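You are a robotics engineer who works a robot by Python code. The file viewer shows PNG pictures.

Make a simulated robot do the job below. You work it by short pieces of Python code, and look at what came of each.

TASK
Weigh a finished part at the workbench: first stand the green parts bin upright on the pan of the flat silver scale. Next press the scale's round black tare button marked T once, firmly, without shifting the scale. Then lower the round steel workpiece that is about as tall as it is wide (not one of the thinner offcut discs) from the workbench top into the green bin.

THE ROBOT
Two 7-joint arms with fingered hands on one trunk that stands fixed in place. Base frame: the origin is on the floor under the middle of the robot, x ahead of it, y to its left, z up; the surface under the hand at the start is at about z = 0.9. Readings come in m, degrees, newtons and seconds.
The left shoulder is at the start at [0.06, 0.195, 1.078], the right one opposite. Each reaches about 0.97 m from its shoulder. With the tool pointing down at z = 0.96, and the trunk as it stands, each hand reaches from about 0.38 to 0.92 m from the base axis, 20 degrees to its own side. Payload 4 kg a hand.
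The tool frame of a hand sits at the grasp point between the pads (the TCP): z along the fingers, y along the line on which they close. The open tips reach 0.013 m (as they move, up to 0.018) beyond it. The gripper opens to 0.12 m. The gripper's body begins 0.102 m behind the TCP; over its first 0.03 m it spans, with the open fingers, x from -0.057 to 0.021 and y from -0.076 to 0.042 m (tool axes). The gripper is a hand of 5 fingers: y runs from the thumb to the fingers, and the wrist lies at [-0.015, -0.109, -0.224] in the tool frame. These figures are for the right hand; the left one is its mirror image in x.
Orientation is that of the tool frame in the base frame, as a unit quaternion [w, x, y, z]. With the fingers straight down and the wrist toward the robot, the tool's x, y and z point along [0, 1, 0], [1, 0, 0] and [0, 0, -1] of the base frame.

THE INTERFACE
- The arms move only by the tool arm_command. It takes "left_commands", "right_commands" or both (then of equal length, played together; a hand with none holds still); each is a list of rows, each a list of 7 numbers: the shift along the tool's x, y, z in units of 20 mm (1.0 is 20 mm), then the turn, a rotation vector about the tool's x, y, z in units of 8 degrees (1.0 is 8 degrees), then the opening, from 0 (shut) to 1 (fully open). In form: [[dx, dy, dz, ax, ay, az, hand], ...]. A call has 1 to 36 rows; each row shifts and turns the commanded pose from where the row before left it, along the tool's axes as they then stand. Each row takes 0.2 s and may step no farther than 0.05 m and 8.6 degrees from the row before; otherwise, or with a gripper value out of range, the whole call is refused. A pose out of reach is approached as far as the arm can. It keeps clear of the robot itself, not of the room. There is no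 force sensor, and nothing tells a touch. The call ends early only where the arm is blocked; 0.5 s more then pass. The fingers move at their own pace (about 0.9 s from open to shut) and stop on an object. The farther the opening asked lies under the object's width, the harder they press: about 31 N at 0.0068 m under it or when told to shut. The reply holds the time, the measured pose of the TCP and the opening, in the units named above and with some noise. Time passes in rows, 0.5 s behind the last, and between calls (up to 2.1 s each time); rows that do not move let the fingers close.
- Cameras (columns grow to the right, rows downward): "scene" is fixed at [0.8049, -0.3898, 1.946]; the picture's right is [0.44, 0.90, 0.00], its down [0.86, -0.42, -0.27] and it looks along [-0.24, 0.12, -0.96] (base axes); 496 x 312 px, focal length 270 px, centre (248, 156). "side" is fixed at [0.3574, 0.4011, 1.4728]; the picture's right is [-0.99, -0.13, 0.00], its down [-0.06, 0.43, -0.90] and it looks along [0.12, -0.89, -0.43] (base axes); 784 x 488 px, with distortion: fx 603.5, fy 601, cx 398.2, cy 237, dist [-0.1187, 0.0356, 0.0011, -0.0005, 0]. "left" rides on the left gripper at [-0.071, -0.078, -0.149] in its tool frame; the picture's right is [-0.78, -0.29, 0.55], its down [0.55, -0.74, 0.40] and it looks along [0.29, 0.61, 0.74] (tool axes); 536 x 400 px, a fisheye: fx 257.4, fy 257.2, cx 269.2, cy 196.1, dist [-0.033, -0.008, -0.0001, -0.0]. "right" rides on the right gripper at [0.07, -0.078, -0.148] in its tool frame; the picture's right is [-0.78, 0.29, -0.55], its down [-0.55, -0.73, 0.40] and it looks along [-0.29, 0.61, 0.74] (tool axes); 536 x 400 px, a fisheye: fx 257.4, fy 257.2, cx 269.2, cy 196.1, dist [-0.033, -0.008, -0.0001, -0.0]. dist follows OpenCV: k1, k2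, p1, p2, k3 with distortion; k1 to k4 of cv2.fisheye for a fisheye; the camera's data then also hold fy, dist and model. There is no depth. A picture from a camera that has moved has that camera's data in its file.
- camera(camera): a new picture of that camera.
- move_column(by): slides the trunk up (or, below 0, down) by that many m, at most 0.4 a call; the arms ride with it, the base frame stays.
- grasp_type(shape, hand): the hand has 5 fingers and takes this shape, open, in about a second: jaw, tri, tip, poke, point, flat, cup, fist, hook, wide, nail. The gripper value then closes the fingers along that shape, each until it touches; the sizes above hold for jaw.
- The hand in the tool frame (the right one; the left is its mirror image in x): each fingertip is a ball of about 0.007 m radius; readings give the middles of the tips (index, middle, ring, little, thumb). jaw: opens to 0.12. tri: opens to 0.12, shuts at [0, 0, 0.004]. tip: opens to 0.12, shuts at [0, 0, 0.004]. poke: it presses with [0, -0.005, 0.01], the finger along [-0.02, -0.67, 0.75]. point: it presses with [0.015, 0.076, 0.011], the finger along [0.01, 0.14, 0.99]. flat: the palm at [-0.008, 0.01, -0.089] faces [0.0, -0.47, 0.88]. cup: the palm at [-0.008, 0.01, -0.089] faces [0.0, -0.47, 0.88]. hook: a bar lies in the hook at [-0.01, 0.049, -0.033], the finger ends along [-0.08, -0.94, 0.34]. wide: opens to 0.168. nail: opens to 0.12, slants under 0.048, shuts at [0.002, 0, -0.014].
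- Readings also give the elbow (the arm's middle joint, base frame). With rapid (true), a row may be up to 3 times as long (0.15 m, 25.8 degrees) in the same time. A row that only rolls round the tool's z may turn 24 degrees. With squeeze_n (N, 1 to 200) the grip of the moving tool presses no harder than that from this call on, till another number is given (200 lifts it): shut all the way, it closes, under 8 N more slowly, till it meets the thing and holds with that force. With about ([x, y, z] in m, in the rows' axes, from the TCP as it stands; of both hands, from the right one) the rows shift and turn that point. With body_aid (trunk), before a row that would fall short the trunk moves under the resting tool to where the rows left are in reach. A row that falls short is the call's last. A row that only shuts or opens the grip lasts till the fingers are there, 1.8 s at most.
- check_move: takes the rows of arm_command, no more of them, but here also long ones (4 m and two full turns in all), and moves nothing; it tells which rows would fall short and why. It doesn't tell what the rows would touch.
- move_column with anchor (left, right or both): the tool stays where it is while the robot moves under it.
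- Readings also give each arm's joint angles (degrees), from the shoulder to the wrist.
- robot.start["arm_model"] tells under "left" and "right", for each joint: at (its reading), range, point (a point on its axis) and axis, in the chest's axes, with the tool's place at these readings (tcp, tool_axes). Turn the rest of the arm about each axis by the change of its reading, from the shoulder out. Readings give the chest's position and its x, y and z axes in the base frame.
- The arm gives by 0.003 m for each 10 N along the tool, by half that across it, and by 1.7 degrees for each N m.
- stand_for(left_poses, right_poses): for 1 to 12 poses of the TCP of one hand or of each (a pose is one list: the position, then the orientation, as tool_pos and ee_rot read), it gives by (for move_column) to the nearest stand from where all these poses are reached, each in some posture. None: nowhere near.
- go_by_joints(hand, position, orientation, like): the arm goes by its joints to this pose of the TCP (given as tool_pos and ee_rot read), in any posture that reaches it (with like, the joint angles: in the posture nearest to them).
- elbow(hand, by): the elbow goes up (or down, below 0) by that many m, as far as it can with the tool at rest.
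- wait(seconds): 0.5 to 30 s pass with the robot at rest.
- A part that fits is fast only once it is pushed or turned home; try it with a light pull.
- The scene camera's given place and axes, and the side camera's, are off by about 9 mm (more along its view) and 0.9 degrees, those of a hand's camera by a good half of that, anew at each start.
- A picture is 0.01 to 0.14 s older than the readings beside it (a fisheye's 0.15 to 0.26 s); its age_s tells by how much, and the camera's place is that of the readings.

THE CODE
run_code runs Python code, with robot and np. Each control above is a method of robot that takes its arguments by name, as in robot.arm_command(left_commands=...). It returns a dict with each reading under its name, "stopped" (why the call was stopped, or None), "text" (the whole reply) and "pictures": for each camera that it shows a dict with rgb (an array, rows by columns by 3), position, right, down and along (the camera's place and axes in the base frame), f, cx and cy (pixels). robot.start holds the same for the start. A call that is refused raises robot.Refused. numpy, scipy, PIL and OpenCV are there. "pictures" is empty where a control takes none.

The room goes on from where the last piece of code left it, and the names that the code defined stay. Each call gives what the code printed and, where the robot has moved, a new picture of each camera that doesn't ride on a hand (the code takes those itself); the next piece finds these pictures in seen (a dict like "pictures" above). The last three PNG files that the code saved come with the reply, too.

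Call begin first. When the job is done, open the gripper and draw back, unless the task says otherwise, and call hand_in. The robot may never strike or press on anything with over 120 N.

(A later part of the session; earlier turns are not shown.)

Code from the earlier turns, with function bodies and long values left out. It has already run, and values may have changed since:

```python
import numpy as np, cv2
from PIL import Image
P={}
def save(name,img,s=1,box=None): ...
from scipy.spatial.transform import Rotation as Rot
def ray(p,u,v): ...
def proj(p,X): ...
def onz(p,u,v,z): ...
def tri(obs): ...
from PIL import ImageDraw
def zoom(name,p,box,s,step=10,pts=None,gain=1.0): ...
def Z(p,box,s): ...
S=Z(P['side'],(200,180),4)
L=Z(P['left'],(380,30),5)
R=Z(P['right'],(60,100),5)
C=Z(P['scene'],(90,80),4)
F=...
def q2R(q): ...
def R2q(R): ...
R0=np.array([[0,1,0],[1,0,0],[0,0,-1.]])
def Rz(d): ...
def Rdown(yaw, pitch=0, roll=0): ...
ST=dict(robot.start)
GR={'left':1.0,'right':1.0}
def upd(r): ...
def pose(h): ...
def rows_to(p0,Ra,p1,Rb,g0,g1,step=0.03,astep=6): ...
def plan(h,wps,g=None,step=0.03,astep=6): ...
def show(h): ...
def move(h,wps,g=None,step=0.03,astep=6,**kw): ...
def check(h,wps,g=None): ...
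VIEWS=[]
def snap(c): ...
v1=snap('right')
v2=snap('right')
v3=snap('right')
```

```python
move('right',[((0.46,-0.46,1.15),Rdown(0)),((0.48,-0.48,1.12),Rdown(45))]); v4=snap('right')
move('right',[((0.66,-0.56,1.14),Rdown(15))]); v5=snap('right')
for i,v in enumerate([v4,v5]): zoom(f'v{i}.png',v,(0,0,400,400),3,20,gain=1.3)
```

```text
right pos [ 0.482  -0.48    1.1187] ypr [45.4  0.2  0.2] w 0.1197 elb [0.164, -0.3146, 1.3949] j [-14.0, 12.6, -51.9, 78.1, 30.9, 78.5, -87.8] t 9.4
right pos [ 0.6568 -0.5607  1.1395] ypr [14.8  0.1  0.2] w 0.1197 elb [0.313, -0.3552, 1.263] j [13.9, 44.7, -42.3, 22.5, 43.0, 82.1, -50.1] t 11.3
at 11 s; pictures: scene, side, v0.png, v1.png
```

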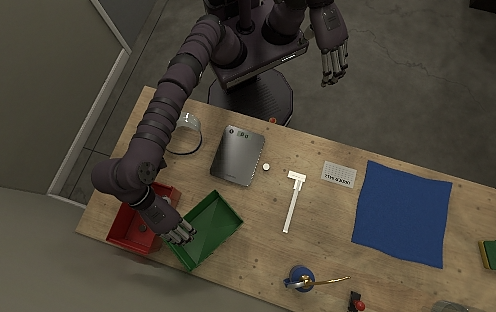

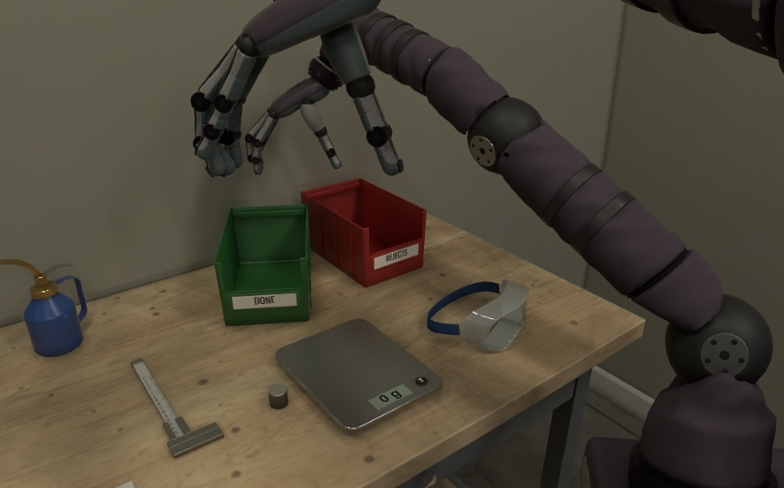

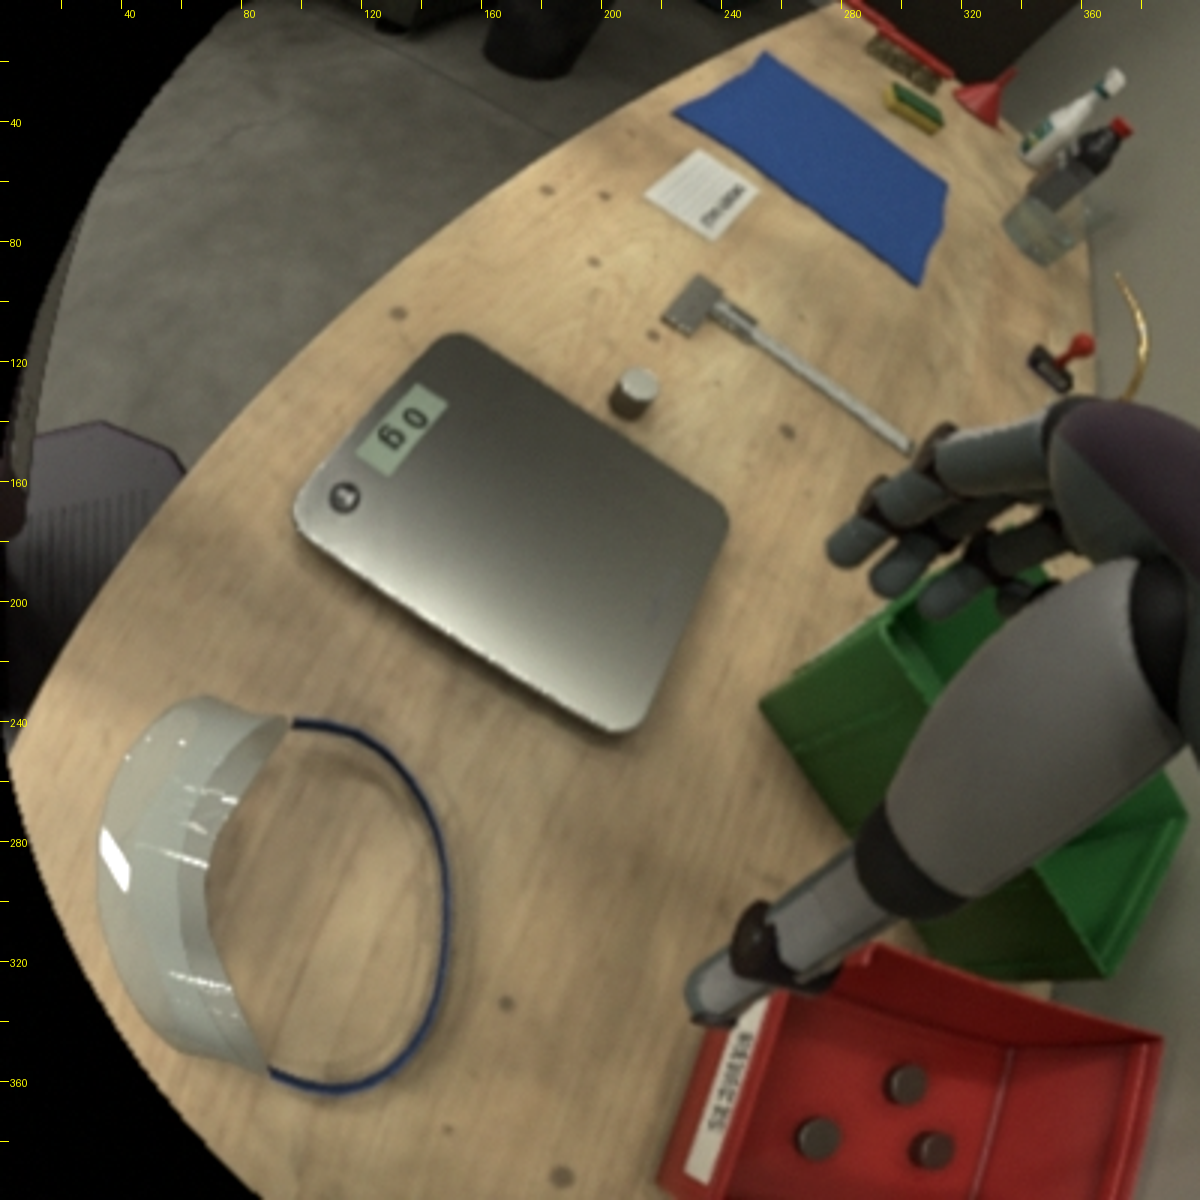

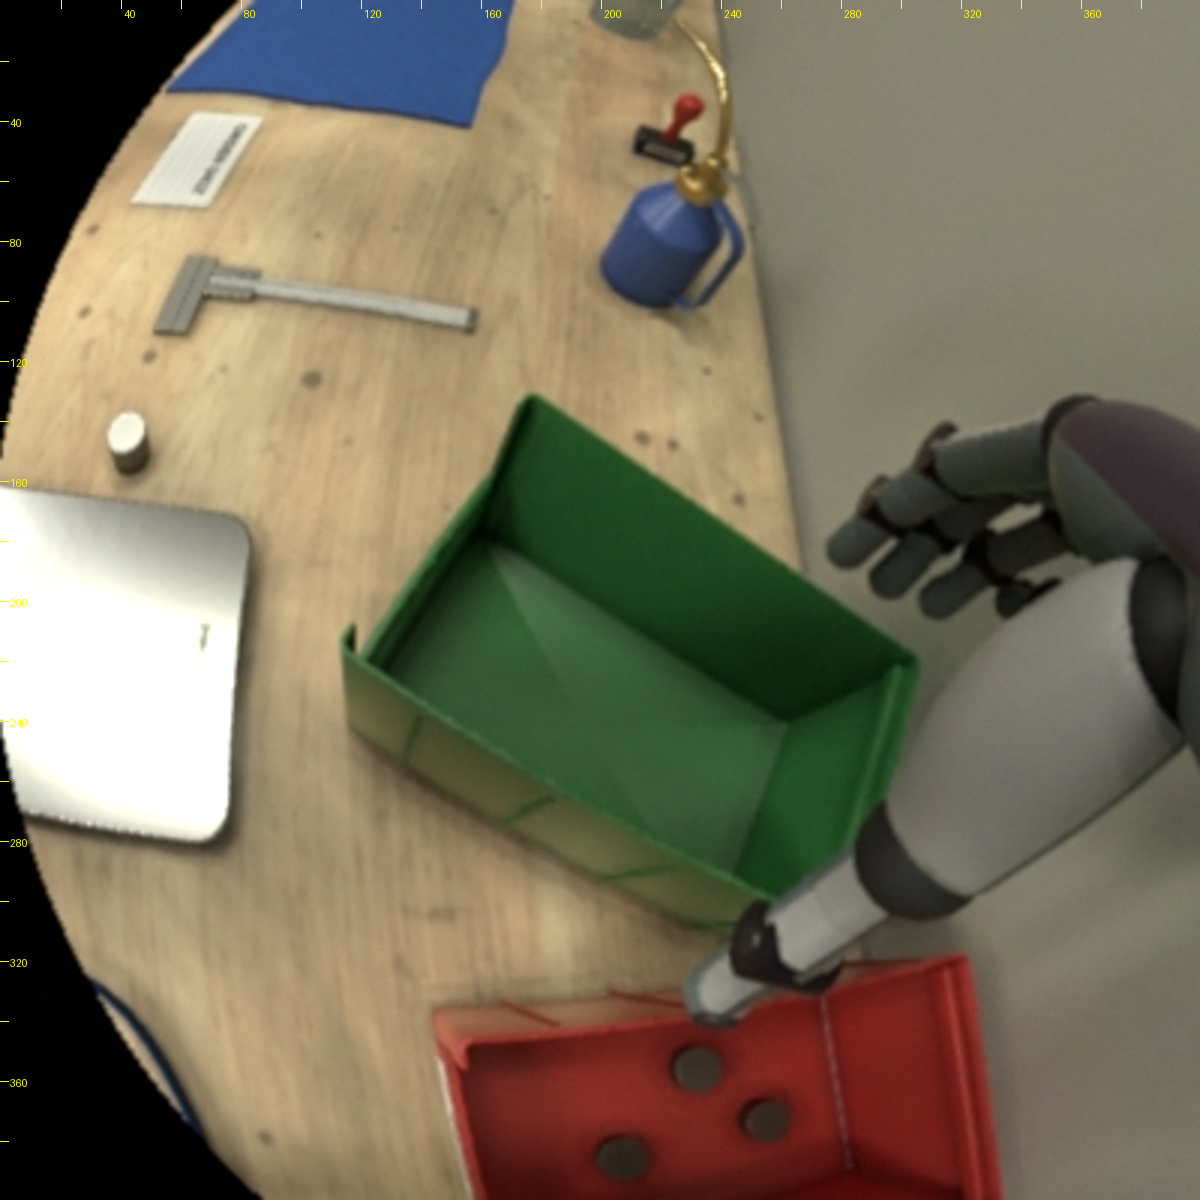

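```python
from scipy.optimize import least_squares
V1,V2,V3,V4,V5=[Z(v,(0,0),3) for v in (v1,v2,v3,v4,v5)]
R2=Z(P['right'],(0,0),2);L2=Z(P['left'],(0,0),2)
F['T']+=[V1(251,731),V2(138,1035),V3(358,927),V4(344,497)]
F['wp_top']+=[V1(378,405),V2(103,620),V3(170,515),V4(638,385),V5(127,433)]
F['bin_FL_top']+=[V1(776,321),V2(492,353),V3(498,143),V5(532,393)]
F['bin_FR_top']=[S(424,311),L(522,465),C(501,439),V2(503,650),V3(618,339),V5(342,645),V1(745,507)]
F['bin_BL_top']+=[V2(864,413),V3(781,144),V5(921,659),V4(1189,815)]
F['bin_BR_top']+=[V2(934,638),V3(902,290),V4(1110,979)]
F['bin_FR_bot']+=[V1(657,596),V2(460,714),V3(543,470),V4(759,706),V5(349,731)]
F['bin_FL_bot']+=[V3(447,297)]
F['knot1']+=[V1(346,341),V2(61,539),V3(81,484),V4(653,335),V5(149,356)]
F['knot2']+=[V1(512,338),V2(225,452),V3(225,338),V4(787,432),V5(312,379)]
F['knot3']=[V1(135,519),V3(69,863),V4(398,313),L(207,1253),C(710,194),R2(118,324),(P['side'],369,459)]
F['knot4']=[V1(805,1045),V2(774,1120),V4(562,1177),R2(445,603),C(244,358)]
F['knot5']=[V1(679,967),V2(622,1100),V3(806,767),V4(506,1003),V5(266,1138),R2(376,552),C(339,330)]
F['knot6']=[V2(524,338),V3(452,172),V5(642,438),L(148,329),C(665,721)]
F['knot7']=[V2(626,348),V5(739,498),L(205,251),C(602,790)]
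F['knot8']=[V1(249,313),V4(594,262),V5(84,312),C(828,303),R(137,56),L2(741,468)]
F['knot9']=[V1(161,279),V4(547,190),C(891,248),L2(687,521),R2(127,203)]
F['disp_a']+=[V1(250,569),V4(448,405)]
F['disp_b']+=[V1(261,677),V4(388,477),V3(319,872)]
F['disp_c']+=[V1(225,683),V4(355,454),V3(298,918)]
F['disp_d']+=[V1(211,575),V4(418,382)]
F['red_FL_top']=[S(654,198),V5(466,1047),V4(875,943),C(331,424)]
F['red_BL_top']=[S(403,50),V5(968,955),V4(1163,1036),V3(945,271),C(230,699)]
cams=['scene','side','left','right']
OFF={c:np.zeros(6) for c in cams}
def corr(p,o=None):
    o=OFF[p['cam']] if o is None else o
    M=np.stack([p['right'],p['down'],p['along']],1)
    q=dict(p); q['position']=p['position']+M@o[:3]; M2=M@Rot.from_rotvec(o[3:]).as_matrix()
    q['right'],q['down'],q['along']=M2.T; return q
def BA(F):
    names=list(F); X0=np.array([tri(F[k])[0] for k in names])
    vs=list({id(o[0]):o[0] for k in names for o in F[k] if o[0]['cam'] in('left','right')}.items()); vi={k:i for i,(k,_) in enumerate(vs)}
    def res(x,det=False):
        O=x[:24].reshape(4,6);D=x[24:24+6*len(vs)].reshape(-1,6);X=x[24+6*len(vs):].reshape(-1,3);r=[];cache={}
        for k,Xk in zip(names,X):
            for p,u,v in F[k]:
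                if id(p) not in cache: cache[id(p)]=corr(p,O[cams.index(p['cam'])]+(D[vi[id(p)]] if id(p) in vi else 0))
                e=(proj(cache[id(p)],Xk)[0]-[u,v]); r+=list(e/0.5)
                if det and np.linalg.norm(e)>1.2: print('  big',k,p['cam'],e)
        for i,c in enumerate(cams):
            s=1 if i<2 else .55
            r+=list(O[i,:3]/(0.006*s))+list(O[i,3:]/(np.radians(.55)*s))
        r+=list((D[:,:3]/0.0005).ravel())+list((D[:,3:]/np.radians(.08)).ravel())
        kz=np.array([Xk[2] for k,Xk in zip(names,X) if k.startswith('knot')]); r+=list((kz-kz.mean())/0.0002)
        return np.array(r)
    x0=np.r_[np.zeros(24+6*len(vs)),X0.ravel()]
    s=least_squares(res,x0,loss='soft_l1',f_scale=2,x_scale=0.01); res(s.x,True)
    print('rms',np.sqrt(np.mean(s.fun**2)))
    for i,c in enumerate(cams): OFF[c]=s.x[6*i:6*i+6]; print(c,OFF[c][:3],np.degrees(OFF[c][3:]))
    return dict(zip(names,s.x[24+6*len(vs):].reshape(-1,3)))
X=BA(F)
for k,v in X.items(): print(k,v)
```

```text
big bin_FR_top right [-0.4835 -1.4019]
  big bin_FR_bot right [ 0.124 -1.42 ]
  big red_FL_top side [ 0.9078 -0.9227]
  big red_FL_top scene [0.582  1.0688]
rms 1.298414256009424
scene [-0.0041 -0.0065 -0.001 ] [-0.0003 -0.311   1.1085]
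side [ 0.0002  0.0015 -0.0044] [ 0.2666  0.3389 -0.213 ]
left [-0.0001  0.0008  0.005 ] [-0.0951 -0.2798 -0.247 ]
right [-0.0047  0.0002 -0.0163] [-0.3113  0.4524  0.3549]
T [ 0.4099 -0.2824  0.9201]
wp_top [ 0.6057 -0.2276  0.9249]
bin_FL_top [ 0.7556 -0.3991  1.0264]
bin_FR_top [ 0.615  -0.4371  1.0244]
bin_BL_top [ 0.8179 -0.6211  1.0248]
bin_BR_top [ 0.6759 -0.6614  1.0245]
bin_FR_bot [ 0.6188 -0.4398  0.9035]
bin_FL_bot [ 0.7548 -0.4028  0.9023]
knot1 [ 0.6472 -0.1663  0.9014]
knot2 [ 0.7323 -0.255   0.9013]
disp_a [ 0.4785 -0.2308  0.9188]
disp_b [ 0.436  -0.2726  0.9188]
disp_c [ 0.4196 -0.2564  0.9191]
disp_d [ 0.4616 -0.2136  0.9192]
knot3 [ 0.4616 -0.1414  0.9013]
knot4 [ 0.4017 -0.6376  0.9013]
knot5 [ 0.4183 -0.5424  0.9013]
knot6 [ 0.8934 -0.4198  0.9013]
knot7 [ 0.9195 -0.4962  0.9013]
knot8 [ 0.6189 -0.0918  0.9013]
knot9 [ 0.5971 -0.0066  0.9013]
red_FL_top [ 0.542  -0.5625  1.0259]
red_BL_top [ 0.706  -0.7255  1.0248]
at 11 s; pictures: none, as the robot has not moved
```

```python
p,Rc=pose('right'); tips=p+np.array(ST['right_fingertips'])@Rc.T
print(proj(v5,tips)); print(proj(corr(v5),tips))
zoom('a.png',corr(v5),(210,130,370,360),5,10,pts=tips,gain=1.5)
def ortho(p,c,yaw,z,w,h,res=0.0004,gain=1.2):
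    ex=Rz(yaw)@[1,0,0];ey=Rz(yaw)@[0,1,0]
    a=np.arange(-h/2,h/2,res);b=np.arange(-w/2,w/2,res)
    A,B=np.meshgrid(-a,-b,indexing='ij')
    W=np.array([c[0],c[1],z])+A[...,None]*ex+B[...,None]*ey
    uv=proj(corr(p),W.reshape(-1,3)).reshape(*A.shape,2).astype(np.float32)
    im=cv2.remap(p['rgb'],uv[...,0],uv[...,1],cv2.INTER_CUBIC)
    im=Image.fromarray(np.clip(im*gain,0,255).astype(np.uint8)); d=ImageDraw.Draw(im)
    for t in np.arange(-0.3,0.301,0.02):
        x=(w/2-t)/res; y=(h/2-t)/res
        d.line([x,0,x,8],fill=(255,255,0)); d.text((x+2,8),'%d'%round(t*1000),fill=(255,255,0))
        d.line([0,y,8,y],fill=(255,255,0)); d.text((10,y-4),'%d'%round(t*1000),fill=(255,255,0))
    return im
def hcat(name,ims):
    W=sum(i.width for i in ims);H=max(i.height for i in ims);o=Image.new('RGB',(W,H));x=0
    for i in ims:o.paste(i,(x,0));x+=i.width
    o.save(name)
hcat('b.png',[ortho(v,(0.52,-0.31),-45,0.919,0.32,0.32,0.0005,1.0) for v in (v4,v3)])
hcat('c.png',[ortho(v,(0.52,-0.31),-45,0.919,0.32,0.32,0.0005,1.0) for v in (v1,P['side'])])
```

```text
[[280.2079 185.401 ]
 [294.3557 195.7472]
 [312.8786 203.1751]
 [338.3368 204.0426]
 [231.3966 342.3914]]
[[282.3967 184.3898]
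 [295.533  193.9497]
 [312.7942 200.7816]
 [336.5339 201.4489]
 [240.3489 329.1964]]
at 11 s; pictures: a.png, b.png, c.png
```

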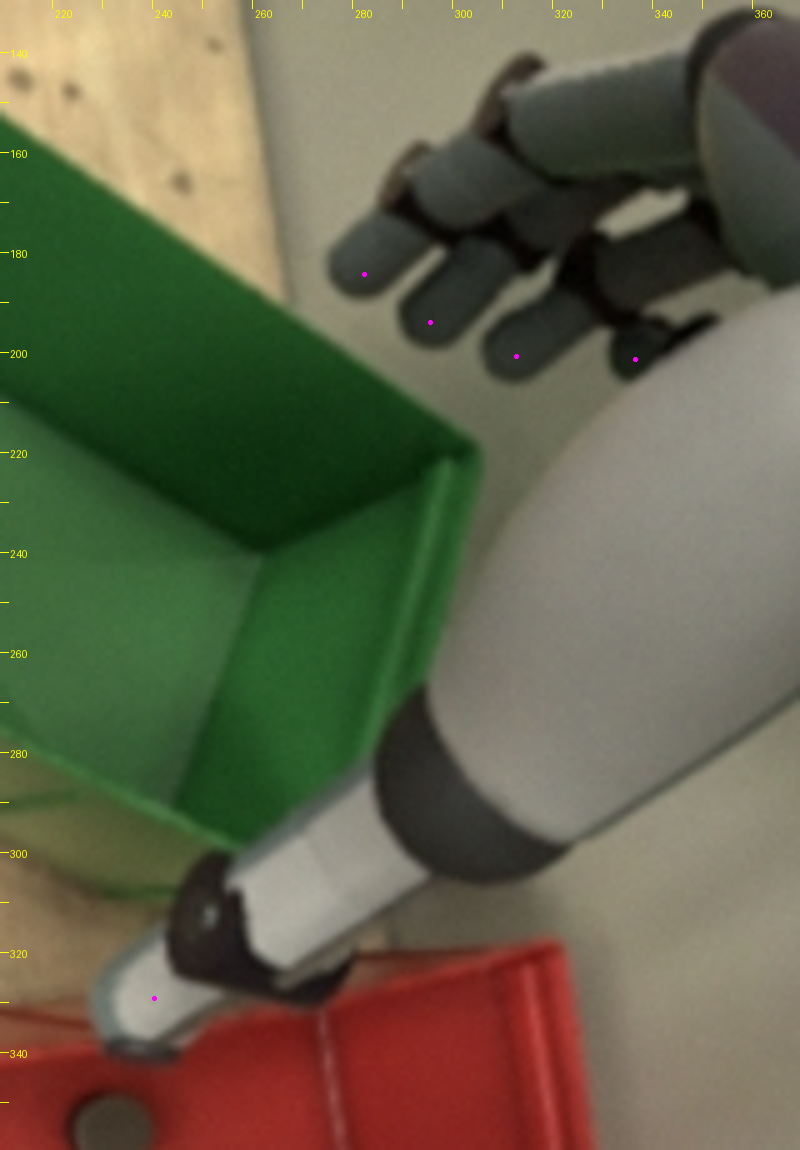

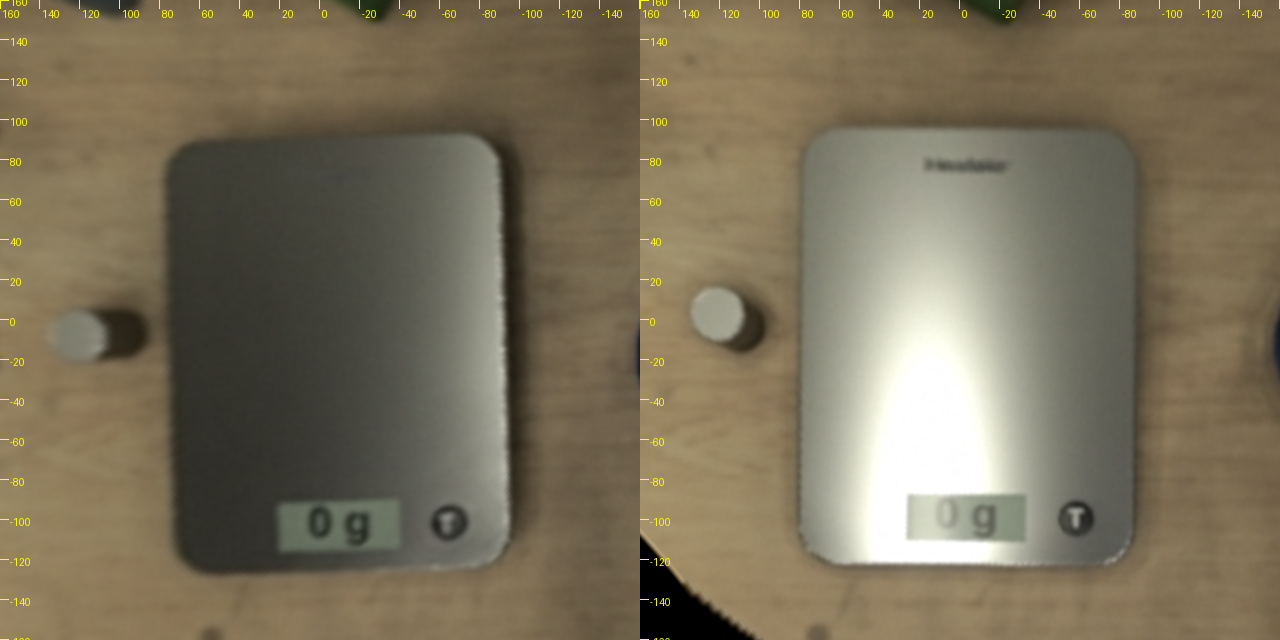

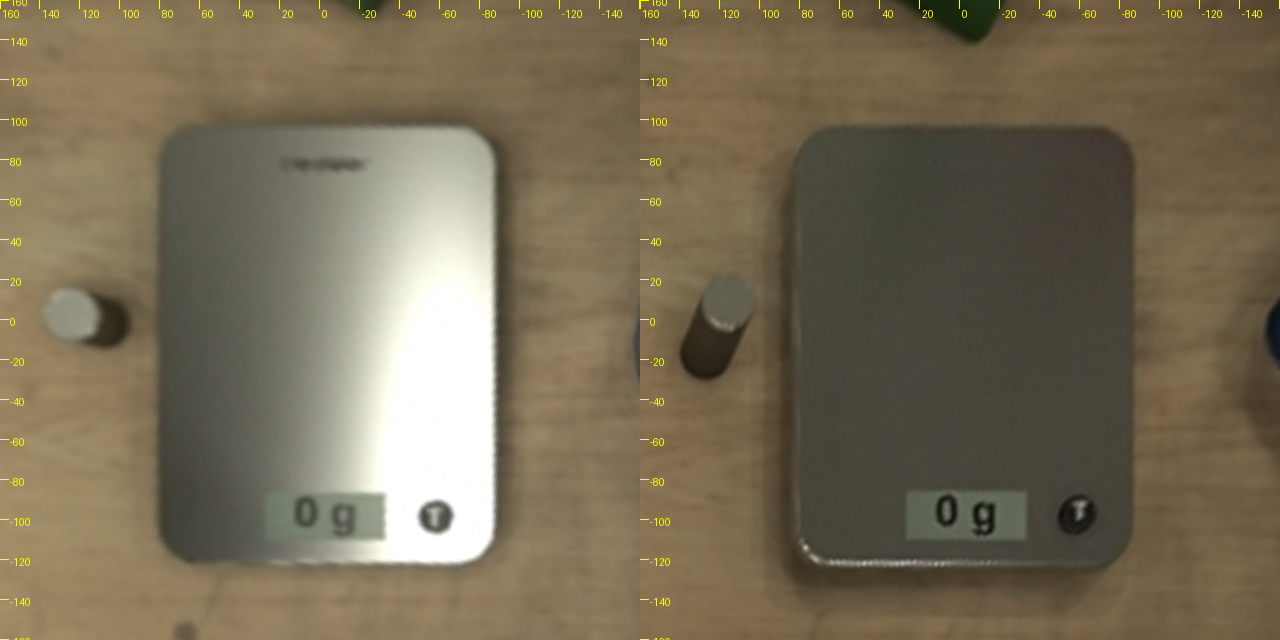

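```python
def snap(c,w=0.6):
    if w: upd(robot.wait(seconds=w))
    r=upd(robot.camera(camera=c)); p=r['pictures'][c]; p['cam']=c; VIEWS.append(p)
    if c in('left','right'):
        pp,Rc=pose(c); p['tips']=pp+np.array(ST[c+'_fingertips'])@Rc.T
    return p
v5b=snap('right'); show('right')
print(np.abs(v5b['rgb'].astype(int)-v5['rgb']).mean(), v5b['position']-v5['position'])
r=upd(robot.move_column(by=0.07)); print(r['text'])
r=upd(robot.grasp_type(shape='wide',hand='right')); print(r['text'])
v6=snap('right'); s=snap('side',0)
zoom('a.png',s,(200,20,420,260),4,10,gain=1.8)
zoom('v0.png',v6,(0,0,400,400),3,20,gain=1.3)
zoom('v1.png',v5b,(0,0,400,400),3,20,gain=1.3)
```

```text
right pos [ 0.6571 -0.5607  1.1396] ypr [14.9  0.1  0.1] w 0.1197 elb [0.313, -0.3552, 1.263] j [13.8, 44.6, -42.3, 22.7, 43.0, 82.0, -50.3] t 11.9
2.572560634328358 [ 0.001   0.0002 -0.0006]
time_s: 13.3
left_tool_pos: [0.4872, -0.0498, 1.3889]
left_ee_rot: [-0.002, 0.707, 0.708, 0.001]
left_grip_width: 0.1197
left_shape: jaw
left_fingertips: [[-0.0063, 0.0666, 0.0047], [0.0113, 0.0669, 0.0052], [0.0284, 0.0684, 0.0002], [0.0427, 0.0686, -0.0177], [0.0, -0.0673, 0.0017]]
left_joint angles: [-37.1, 14.9, 22.8, 84.6, -47.7, 80.3, 60.2]
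left_elbow: [0.1523, 0.2294, 1.4892]
right_tool_pos: [0.658, -0.5609, 1.2099]
right_ee_rot: [-0.001, 0.61, 0.793, 0.0]
right_grip_width: 0.1197
right_shape: jaw
right_fingertips: [[0.0059, 0.0668, 0.0044], [-0.0105, 0.0672, 0.0048], [-0.028, 0.0684, -0.0005], [-0.0433, 0.0697, -0.0177], [0.0002, -0.0669, 0.0017]]
right_joint angles: [13.6, 45.6, -46.6, 21.6, 47.2, 82.9, -50.5]
right_elbow: [0.3155, -0.3551, 1.3301]
trunk travel left (down, up): [-0.57, 0.02]
chest position: [0.0014, -0.0017, 1.1466]
chest axes: [[1.0, 0.0, -0.002], [0.0, 1.0, 0.0013], [0.002, -0.0013, 1.0]]
time_s: 14.2
left_tool_pos: [0.4863, -0.0491, 1.3891]
left_ee_rot: [-0.002, 0.707, 0.707, 0.001]
left_grip_width: 0.1197
left_shape: jaw
left_fingertips: [[-0.0063, 0.0666, 0.0047], [0.0113, 0.0669, 0.0052], [0.0284, 0.0684, 0.0002], [0.0427, 0.0686, -0.0177], [0.0, -0.0673, 0.0017]]
left_joint angles: [-37.2, 14.9, 22.8, 84.5, -47.7, 80.3, 60.2]
left_elbow: [0.1523, 0.2294, 1.4892]
right_tool_pos: [0.6589, -0.5615, 1.2107]
right_ee_rot: [-0.001, 0.61, 0.793, 0.0]
right_grip_width: 0.1672
right_shape: wide
right_fingertips: [[0.0061, 0.0906, -0.0118], [-0.0107, 0.0896, -0.0124], [-0.0282, 0.0891, -0.0148], [-0.0446, 0.0855, -0.0305], [0.0001, -0.09, -0.0157]]
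right_joint angles: [13.6, 45.6, -46.7, 21.6, 47.2, 83.0, -50.5]
right_elbow: [0.3155, -0.3551, 1.3301]
trunk travel left (down, up): [-0.57, 0.02]
chest position: [0.0013, -0.0016, 1.1465]
chest axes: [[1.0, 0.0, -0.0019], [0.0, 1.0, 0.0013], [0.0019, -0.0013, 1.0]]
at 15 s; pictures: scene, side, a.png, v0.png, v1.png
```

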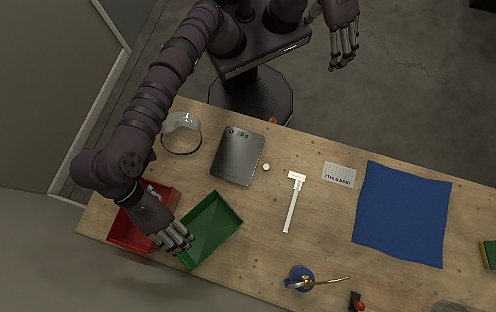

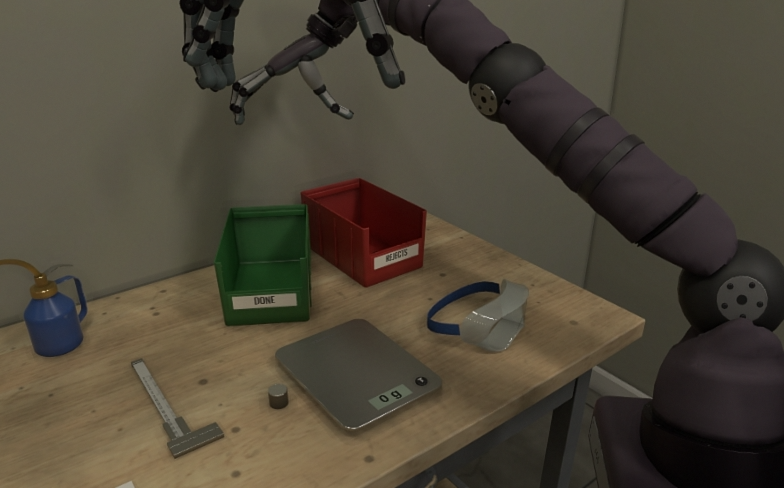

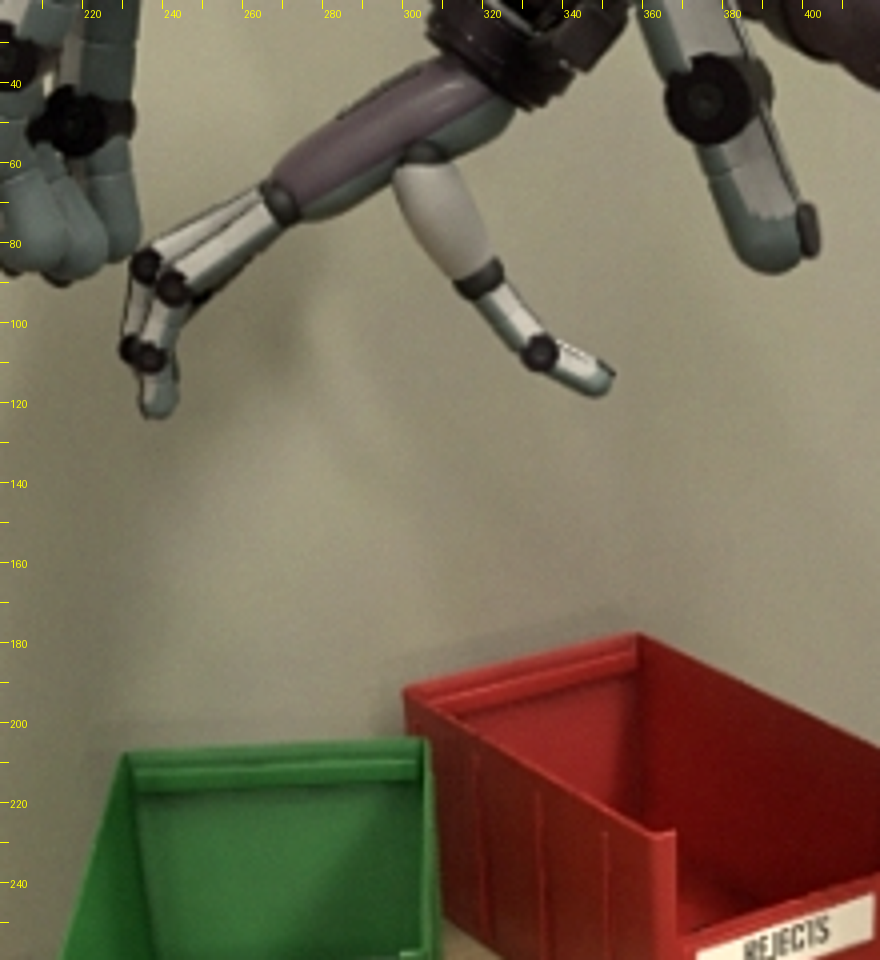

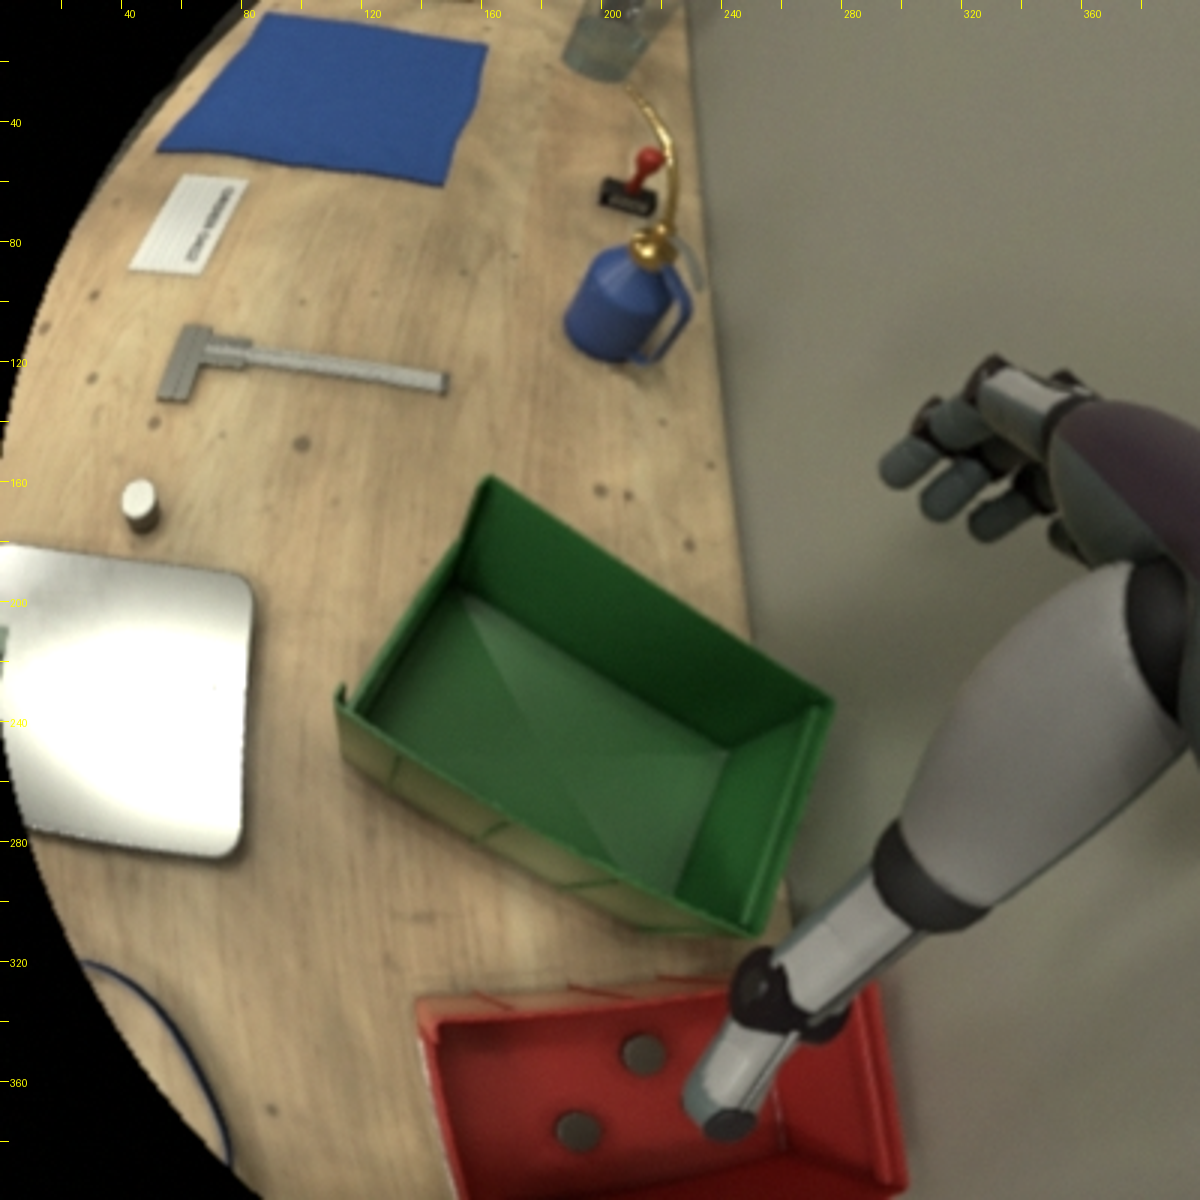

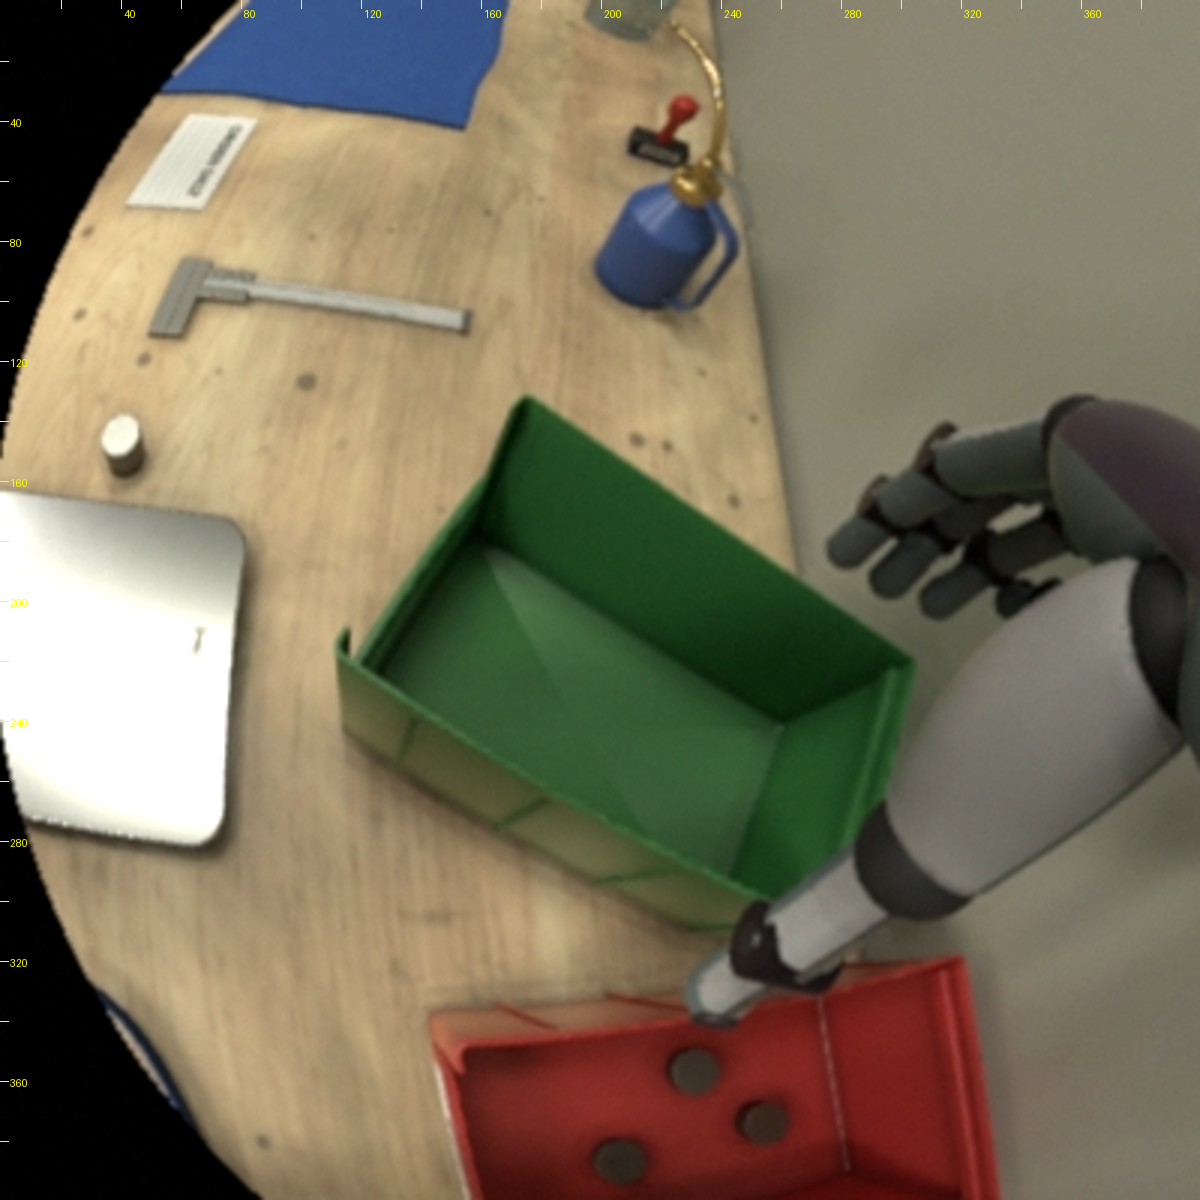

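```python
r=upd(robot.grasp_type(shape='jaw',hand='right'))
move('right',[((0.645,-0.549,1.15),Rdown(15.7))],g=1.0)
def grip(h,g,n=4,**kw):
    GR[h]=g
    r=upd(robot.arm_command(**{h+'_commands':[[0,0,0,0,0,0,g]]*n},**kw)); show(h); print(ST[h+'_fingertips']); return r
def toolview(p,h,x=0.0,res=0.0003,gain=1.8):
    pp,Rc=pose(h)
    ys=np.arange(0.12,-0.12,-res);zs=np.arange(-0.2,0.06,res)
    Zs,Ys=np.meshgrid(zs,ys,indexing='ij')
    W=pp+x*Rc[:,0]+Ys[...,None]*Rc[:,1]+Zs[...,None]*Rc[:,2]
    uv=proj(corr(p),W.reshape(-1,3)).reshape(*Ys.shape,2).astype(np.float32)
    im=cv2.remap(p['rgb'],uv[...,0],uv[...,1],cv2.INTER_CUBIC)
    im=Image.fromarray(np.clip(im*gain,0,255).astype(np.uint8)); d=ImageDraw.Draw(im)
    for t in np.arange(-0.2,0.2,0.02):
        xx=(0.12-t)/res; yy=(t+0.2)/res
        d.line([xx,0,xx,im.height],fill=(255,255,0) if abs(t)<1e-6 else (150,150,90)); d.text((xx+2,8),'%d'%round(t*1000),fill=(255,255,0))
        d.line([0,yy,im.width,yy],fill=(255,255,0) if abs(t)<1e-6 else (150,150,90)); d.text((10,yy-10),'%d'%round(t*1000),fill=(255,255,0))
    return im
grip('right',0.4); s=snap('side'); i1=toolview(s,'right')
grip('right',0.0); s=snap('side'); i2=toolview(s,'right'); v7=snap('right',0)
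hcat('a.png',[i1,i2])
zoom('v0.png',corr(v7),(0,0,400,400),3,20,gain=1.3,pts=v7['tips'])
```

```text
right pos [ 0.6435 -0.5479  1.1494] ypr [15.5  0.   0. ] w 0.1199 elb [0.3014, -0.3246, 1.3732] j [4.1, 39.8, -49.7, 46.6, 46.6, 70.5, -61.5] t 16.8
right pos [ 0.6437 -0.5477  1.1498] ypr [15.5  0.   0. ] w 0.0507 elb [0.3014, -0.3246, 1.3732] j [4.1, 39.8, -49.7, 46.5, 46.6, 70.6, -61.4] t 19.0
[[0.0069, 0.0297, 0.0033], [-0.0112, 0.0306, 0.0049], [-0.0283, 0.0324, 0.0001], [-0.0421, 0.0352, -0.0155], [0.0004, -0.0318, 0.0034]]
right pos [ 0.6437 -0.5477  1.1497] ypr [15.5  0.1  0.1] w 0.0001 elb [0.3014, -0.3246, 1.3732] j [4.1, 39.8, -49.7, 46.5, 46.6, 70.6, -61.4] t 22.8
[[0.0083, 0.0042, 0.005], [-0.0126, 0.0017, 0.0028], [-0.0275, 0.005, -0.0005], [-0.0419, 0.0071, -0.0151], [-0.0008, 0.0039, 0.0007]]
at 24 s; pictures: scene, side, a.png, v0.png
```

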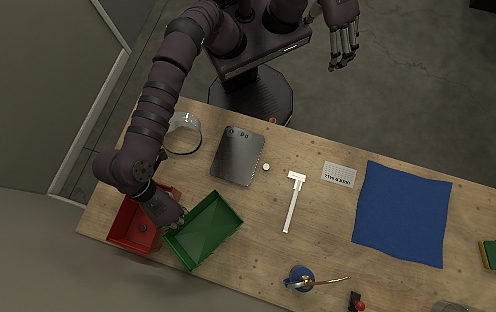

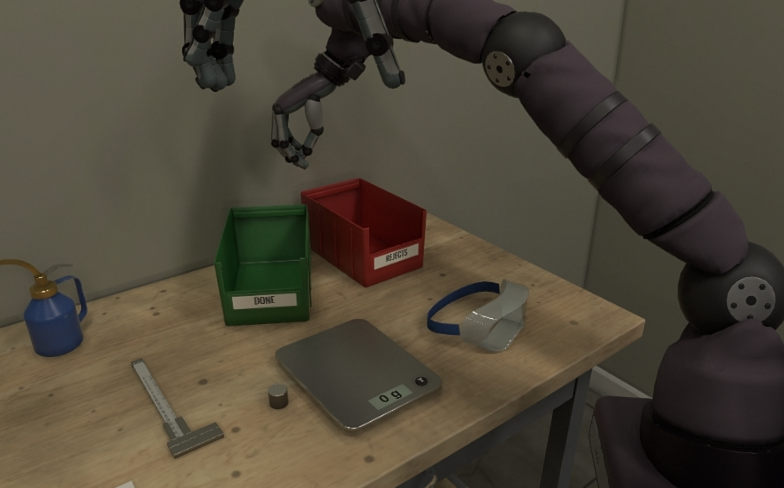

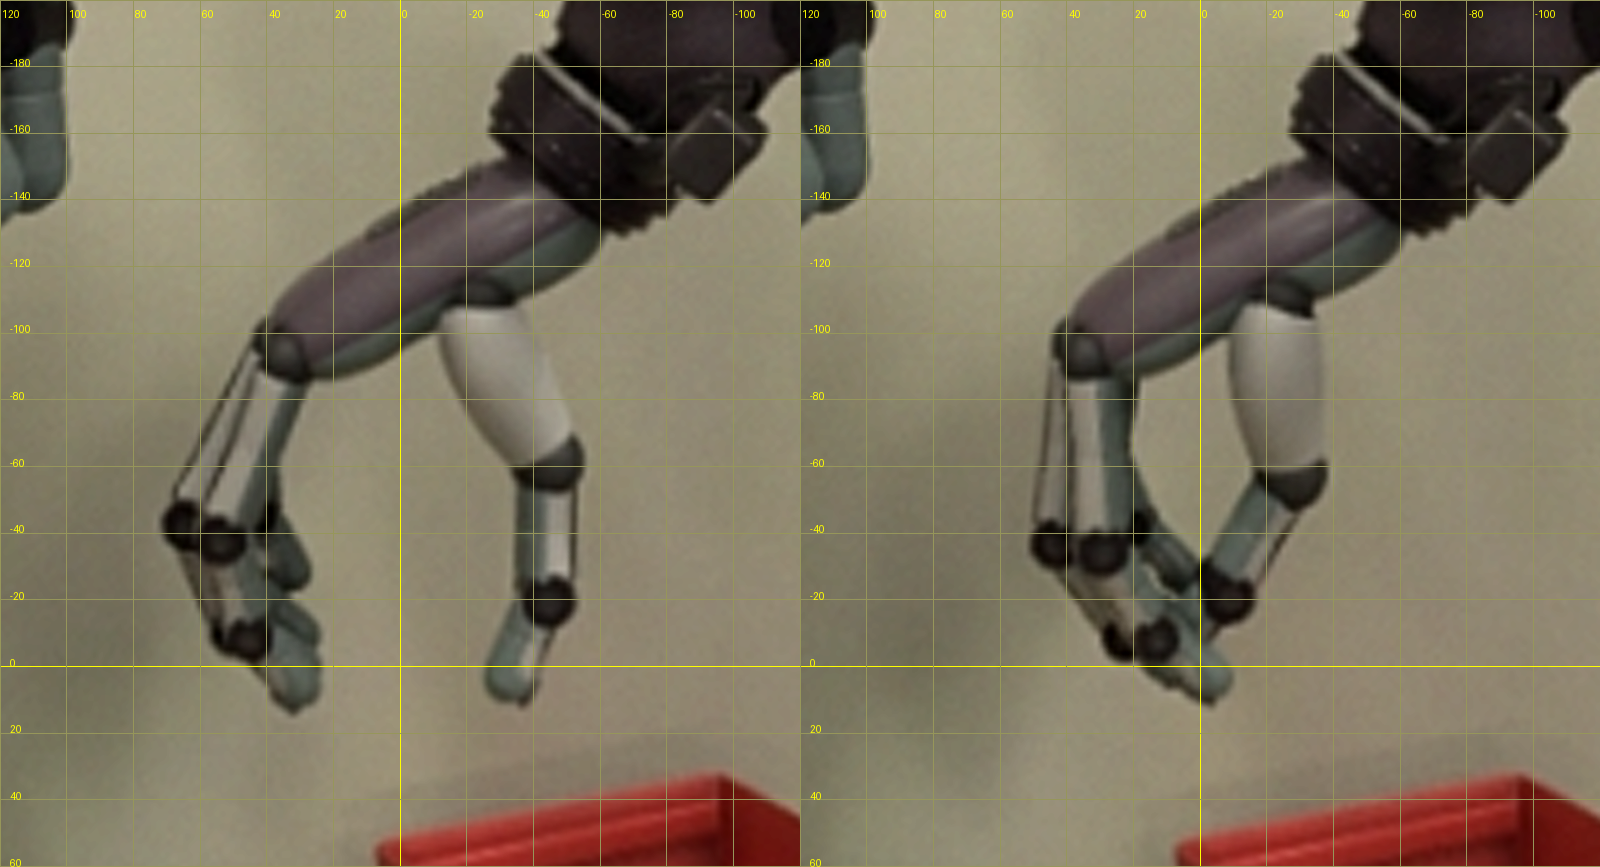

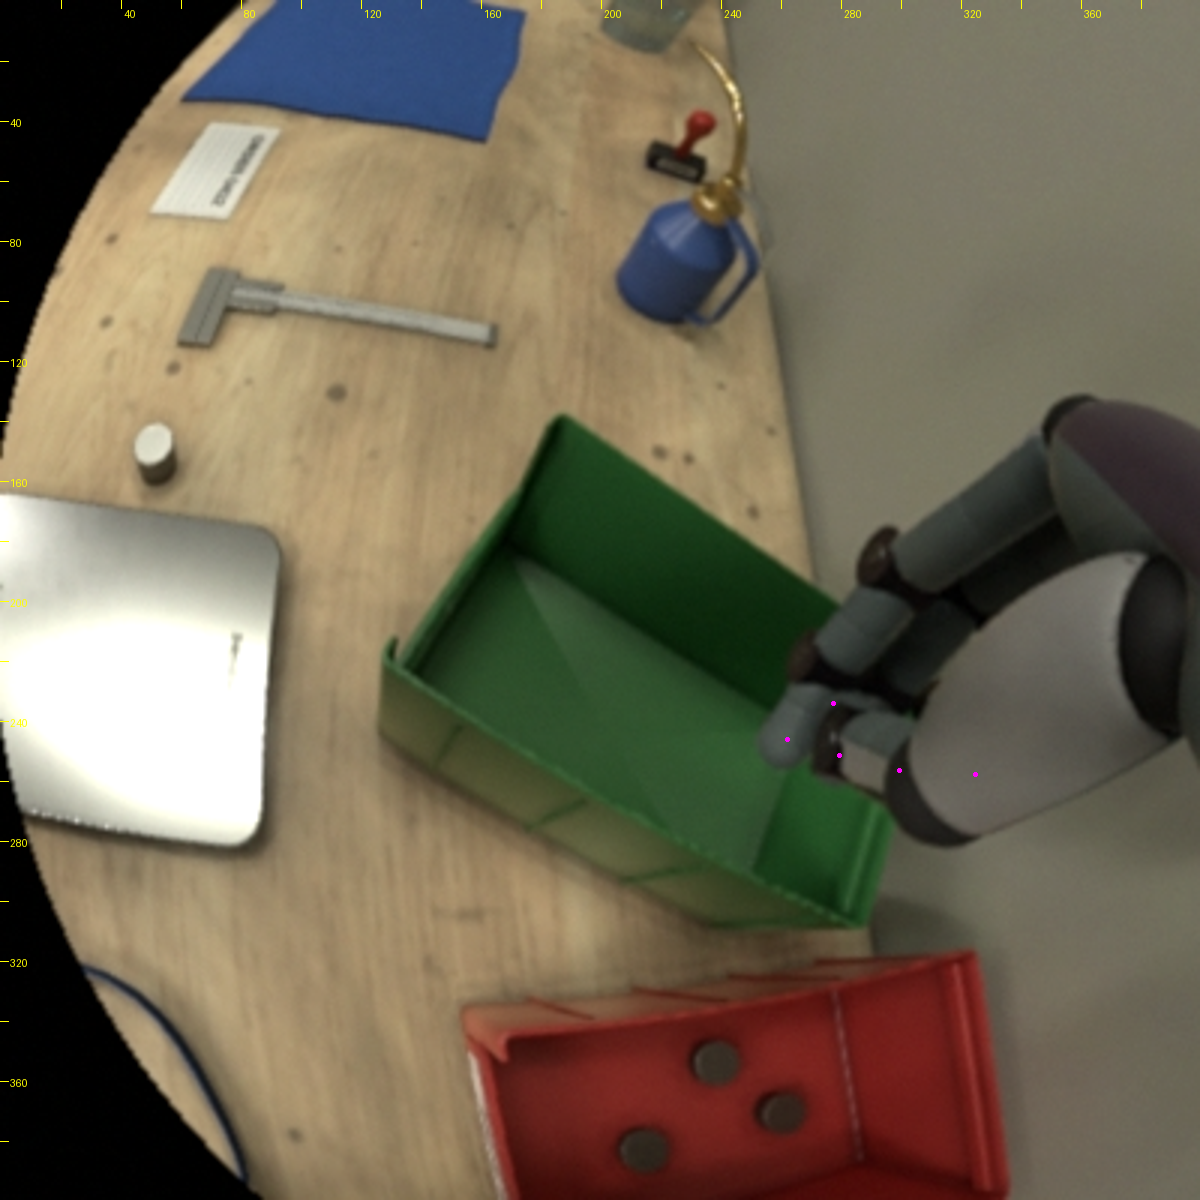

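```python
W5,W6,W7=[Z(v,(0,0),3) for v in (v5b,v6,v7)]
F['wp_top']+=[W5(121,436),W6(139,498),W7(154,444)]
F['bin_FL_top']+=[W5(526,395),W6(489,474),W7(561,413)]
F['bin_BL_top']+=[W5(916,660),W6(836,700)]
F['bin_BR_top']+=[W6(759,939),W7(865,928)]
F['bin_FR_top']+=[W5(336,649),W6(335,702),W7(382,660)]
F['knot1']+=[W5(144,359),W6(154,423),W7(173,368)]
F['knot2']+=[W5(306,382),W6(302,444),W7(336,393)]
F['knot5']+=[W5(263,1141),W6(272,1110),W7(295,1136)]
F['knot6']+=[W5(637,440),W6(601,490),W7(660,452)]
F['knot7']+=[W5(734,500),W6(690,545),W7(753,511)]
F['knot8']+=[W5(80,314),W6(92,378),W7(106,322)]
for v in (v1,v2,v3,v4,v5): v['loose']=True
FIX=[] # (picture,u,v,known point)
def BA(F):
    names=list(F); X0=np.array([tri(F[k])[0] for k in names])
    vs=list({id(o[0]):o[0] for k in names for o in F[k] if o[0]['cam'] in('left','right')}.items()); vi={k:i for i,(k,_) in enumerate(vs)}
    lo=np.array([8. if v.get('loose') else 1. for _,v in vs])[:,None]
    def res(x,det=False):
        O=x[:24].reshape(4,6);D=x[24:24+6*len(vs)].reshape(-1,6);X=x[24+6*len(vs):].reshape(-1,3);r=[];cache={}
        for k,Xk in zip(names,X):
            for p,u,v in F[k]:
                if id(p) not in cache: cache[id(p)]=corr(p,O[cams.index(p['cam'])]+(D[vi[id(p)]] if id(p) in vi else 0))
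                e=(proj(cache[id(p)],Xk)[0]-[u,v]); r+=list(e/0.5)
                if det and np.linalg.norm(e)>1.2: print('  big',k,p['cam'],e)
        for p,u,v,Xk in FIX:
            e=proj(corr(p,O[cams.index(p['cam'])]),Xk)[0]-[u,v]; r+=list(e/1.0)
            if det: print('  fix',p['cam'],e)
        for i,c in enumerate(cams):
            s=1 if i<2 else .55
            r+=list(O[i,:3]/(np.array([.005,.005,.012])*s))+list(O[i,3:]/(np.radians(.55)*s))
        r+=list((D[:,:3]/0.0005/lo).ravel())+list((D[:,3:]/np.radians(.1)/lo).ravel())
        kz=np.array([Xk[2] for k,Xk in zip(names,X) if k.startswith('knot')]); r+=list((kz-kz.mean())/0.0002)
        return np.array(r)
    x0=np.r_[np.zeros(24+6*len(vs)),X0.ravel()]
    s=least_squares(res,x0,loss='soft_l1',f_scale=2,x_scale=0.01); res(s.x,True)
    print('rms',np.sqrt(np.mean(s.fun**2)))
    for i,c in enumerate(cams): OFF[c]=s.x[6*i:6*i+6]; print(c,OFF[c][:3],np.degrees(OFF[c][3:]))
    return dict(zip(names,s.x[24+6*len(vs):].reshape(-1,3)))
for (x,y),i in [((846,549),0),((890,579),1),((939,599),2),((712,995),4)]: FIX.append((*W5(x,y),v5b['tips'][i]))
for (x,y),i in [((898,470),0),((940,502),1),((987,523),2),((717,1108),4)]: FIX.append((*W6(x,y),v6['tips'][i]))
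FIX.append((*W7(782,745),v7['tips'][0]))
X=BA(F)
for k,v in X.items(): print(k,v)
```

```text
big bin_FR_bot right [0.9591 0.7757]
  big bin_FR_bot right [ 0.0655 -1.3604]
  big red_FL_top scene [0.6182 1.2491]
  fix right [-1.5354  0.8609]
  fix right [-2.6347  0.7378]
  fix right [-1.1826  1.1365]
  fix right [-1.8858  1.4386]
  fix right [ 3.2522 -0.781 ]
  fix right [1.8647 0.2115]
  fix right [2.5256 0.3685]
  fix right [ 4.7012 -1.624 ]
  fix right [-1.5462 -2.0792]
rms 0.6772110019311189
scene [-0.0035 -0.0027  0.0035] [ 0.0432 -0.4536  0.905 ]
side [0.0002 0.0018 0.0003] [ 0.2617  0.2084 -0.4317]
left [ 0.0021 -0.0011  0.0091] [-0.2691 -0.1069 -0.4104]
right [-0.0017  0.0018 -0.0109] [-0.2281  0.2541  0.2491]
T [ 0.4116 -0.2858  0.9185]
wp_top [ 0.6071 -0.2303  0.9226]
bin_FL_top [ 0.7571 -0.4007  1.0239]
bin_FR_top [ 0.6173 -0.4395  1.0221]
bin_BL_top [ 0.8203 -0.6219  1.0223]
bin_BR_top [ 0.6787 -0.6622  1.0227]
bin_FR_bot [ 0.6208 -0.4421  0.9015]
bin_FL_bot [ 0.7562 -0.4044  0.9002]
knot1 [ 0.648  -0.169   0.8991]
knot2 [ 0.733  -0.2572  0.8991]
disp_a [ 0.4799 -0.234   0.9168]
disp_b [ 0.4375 -0.276   0.9171]
disp_c [ 0.4212 -0.2598  0.9174]
disp_d [ 0.463  -0.2169  0.9172]
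knot3 [ 0.4627 -0.1448  0.8991]
knot4 [ 0.4047 -0.6405  0.8991]
knot5 [ 0.4211 -0.5455  0.8991]
knot6 [ 0.8939 -0.4207  0.8991]
knot7 [ 0.9198 -0.4964  0.8991]
knot8 [ 0.6196 -0.0949  0.8991]
knot9 [ 0.5975 -0.01    0.8991]
red_FL_top [ 0.5452 -0.5647  1.0233]
red_BL_top [ 0.7089 -0.7259  1.0228]
at 24 s; pictures: none, as the robot has not moved
```

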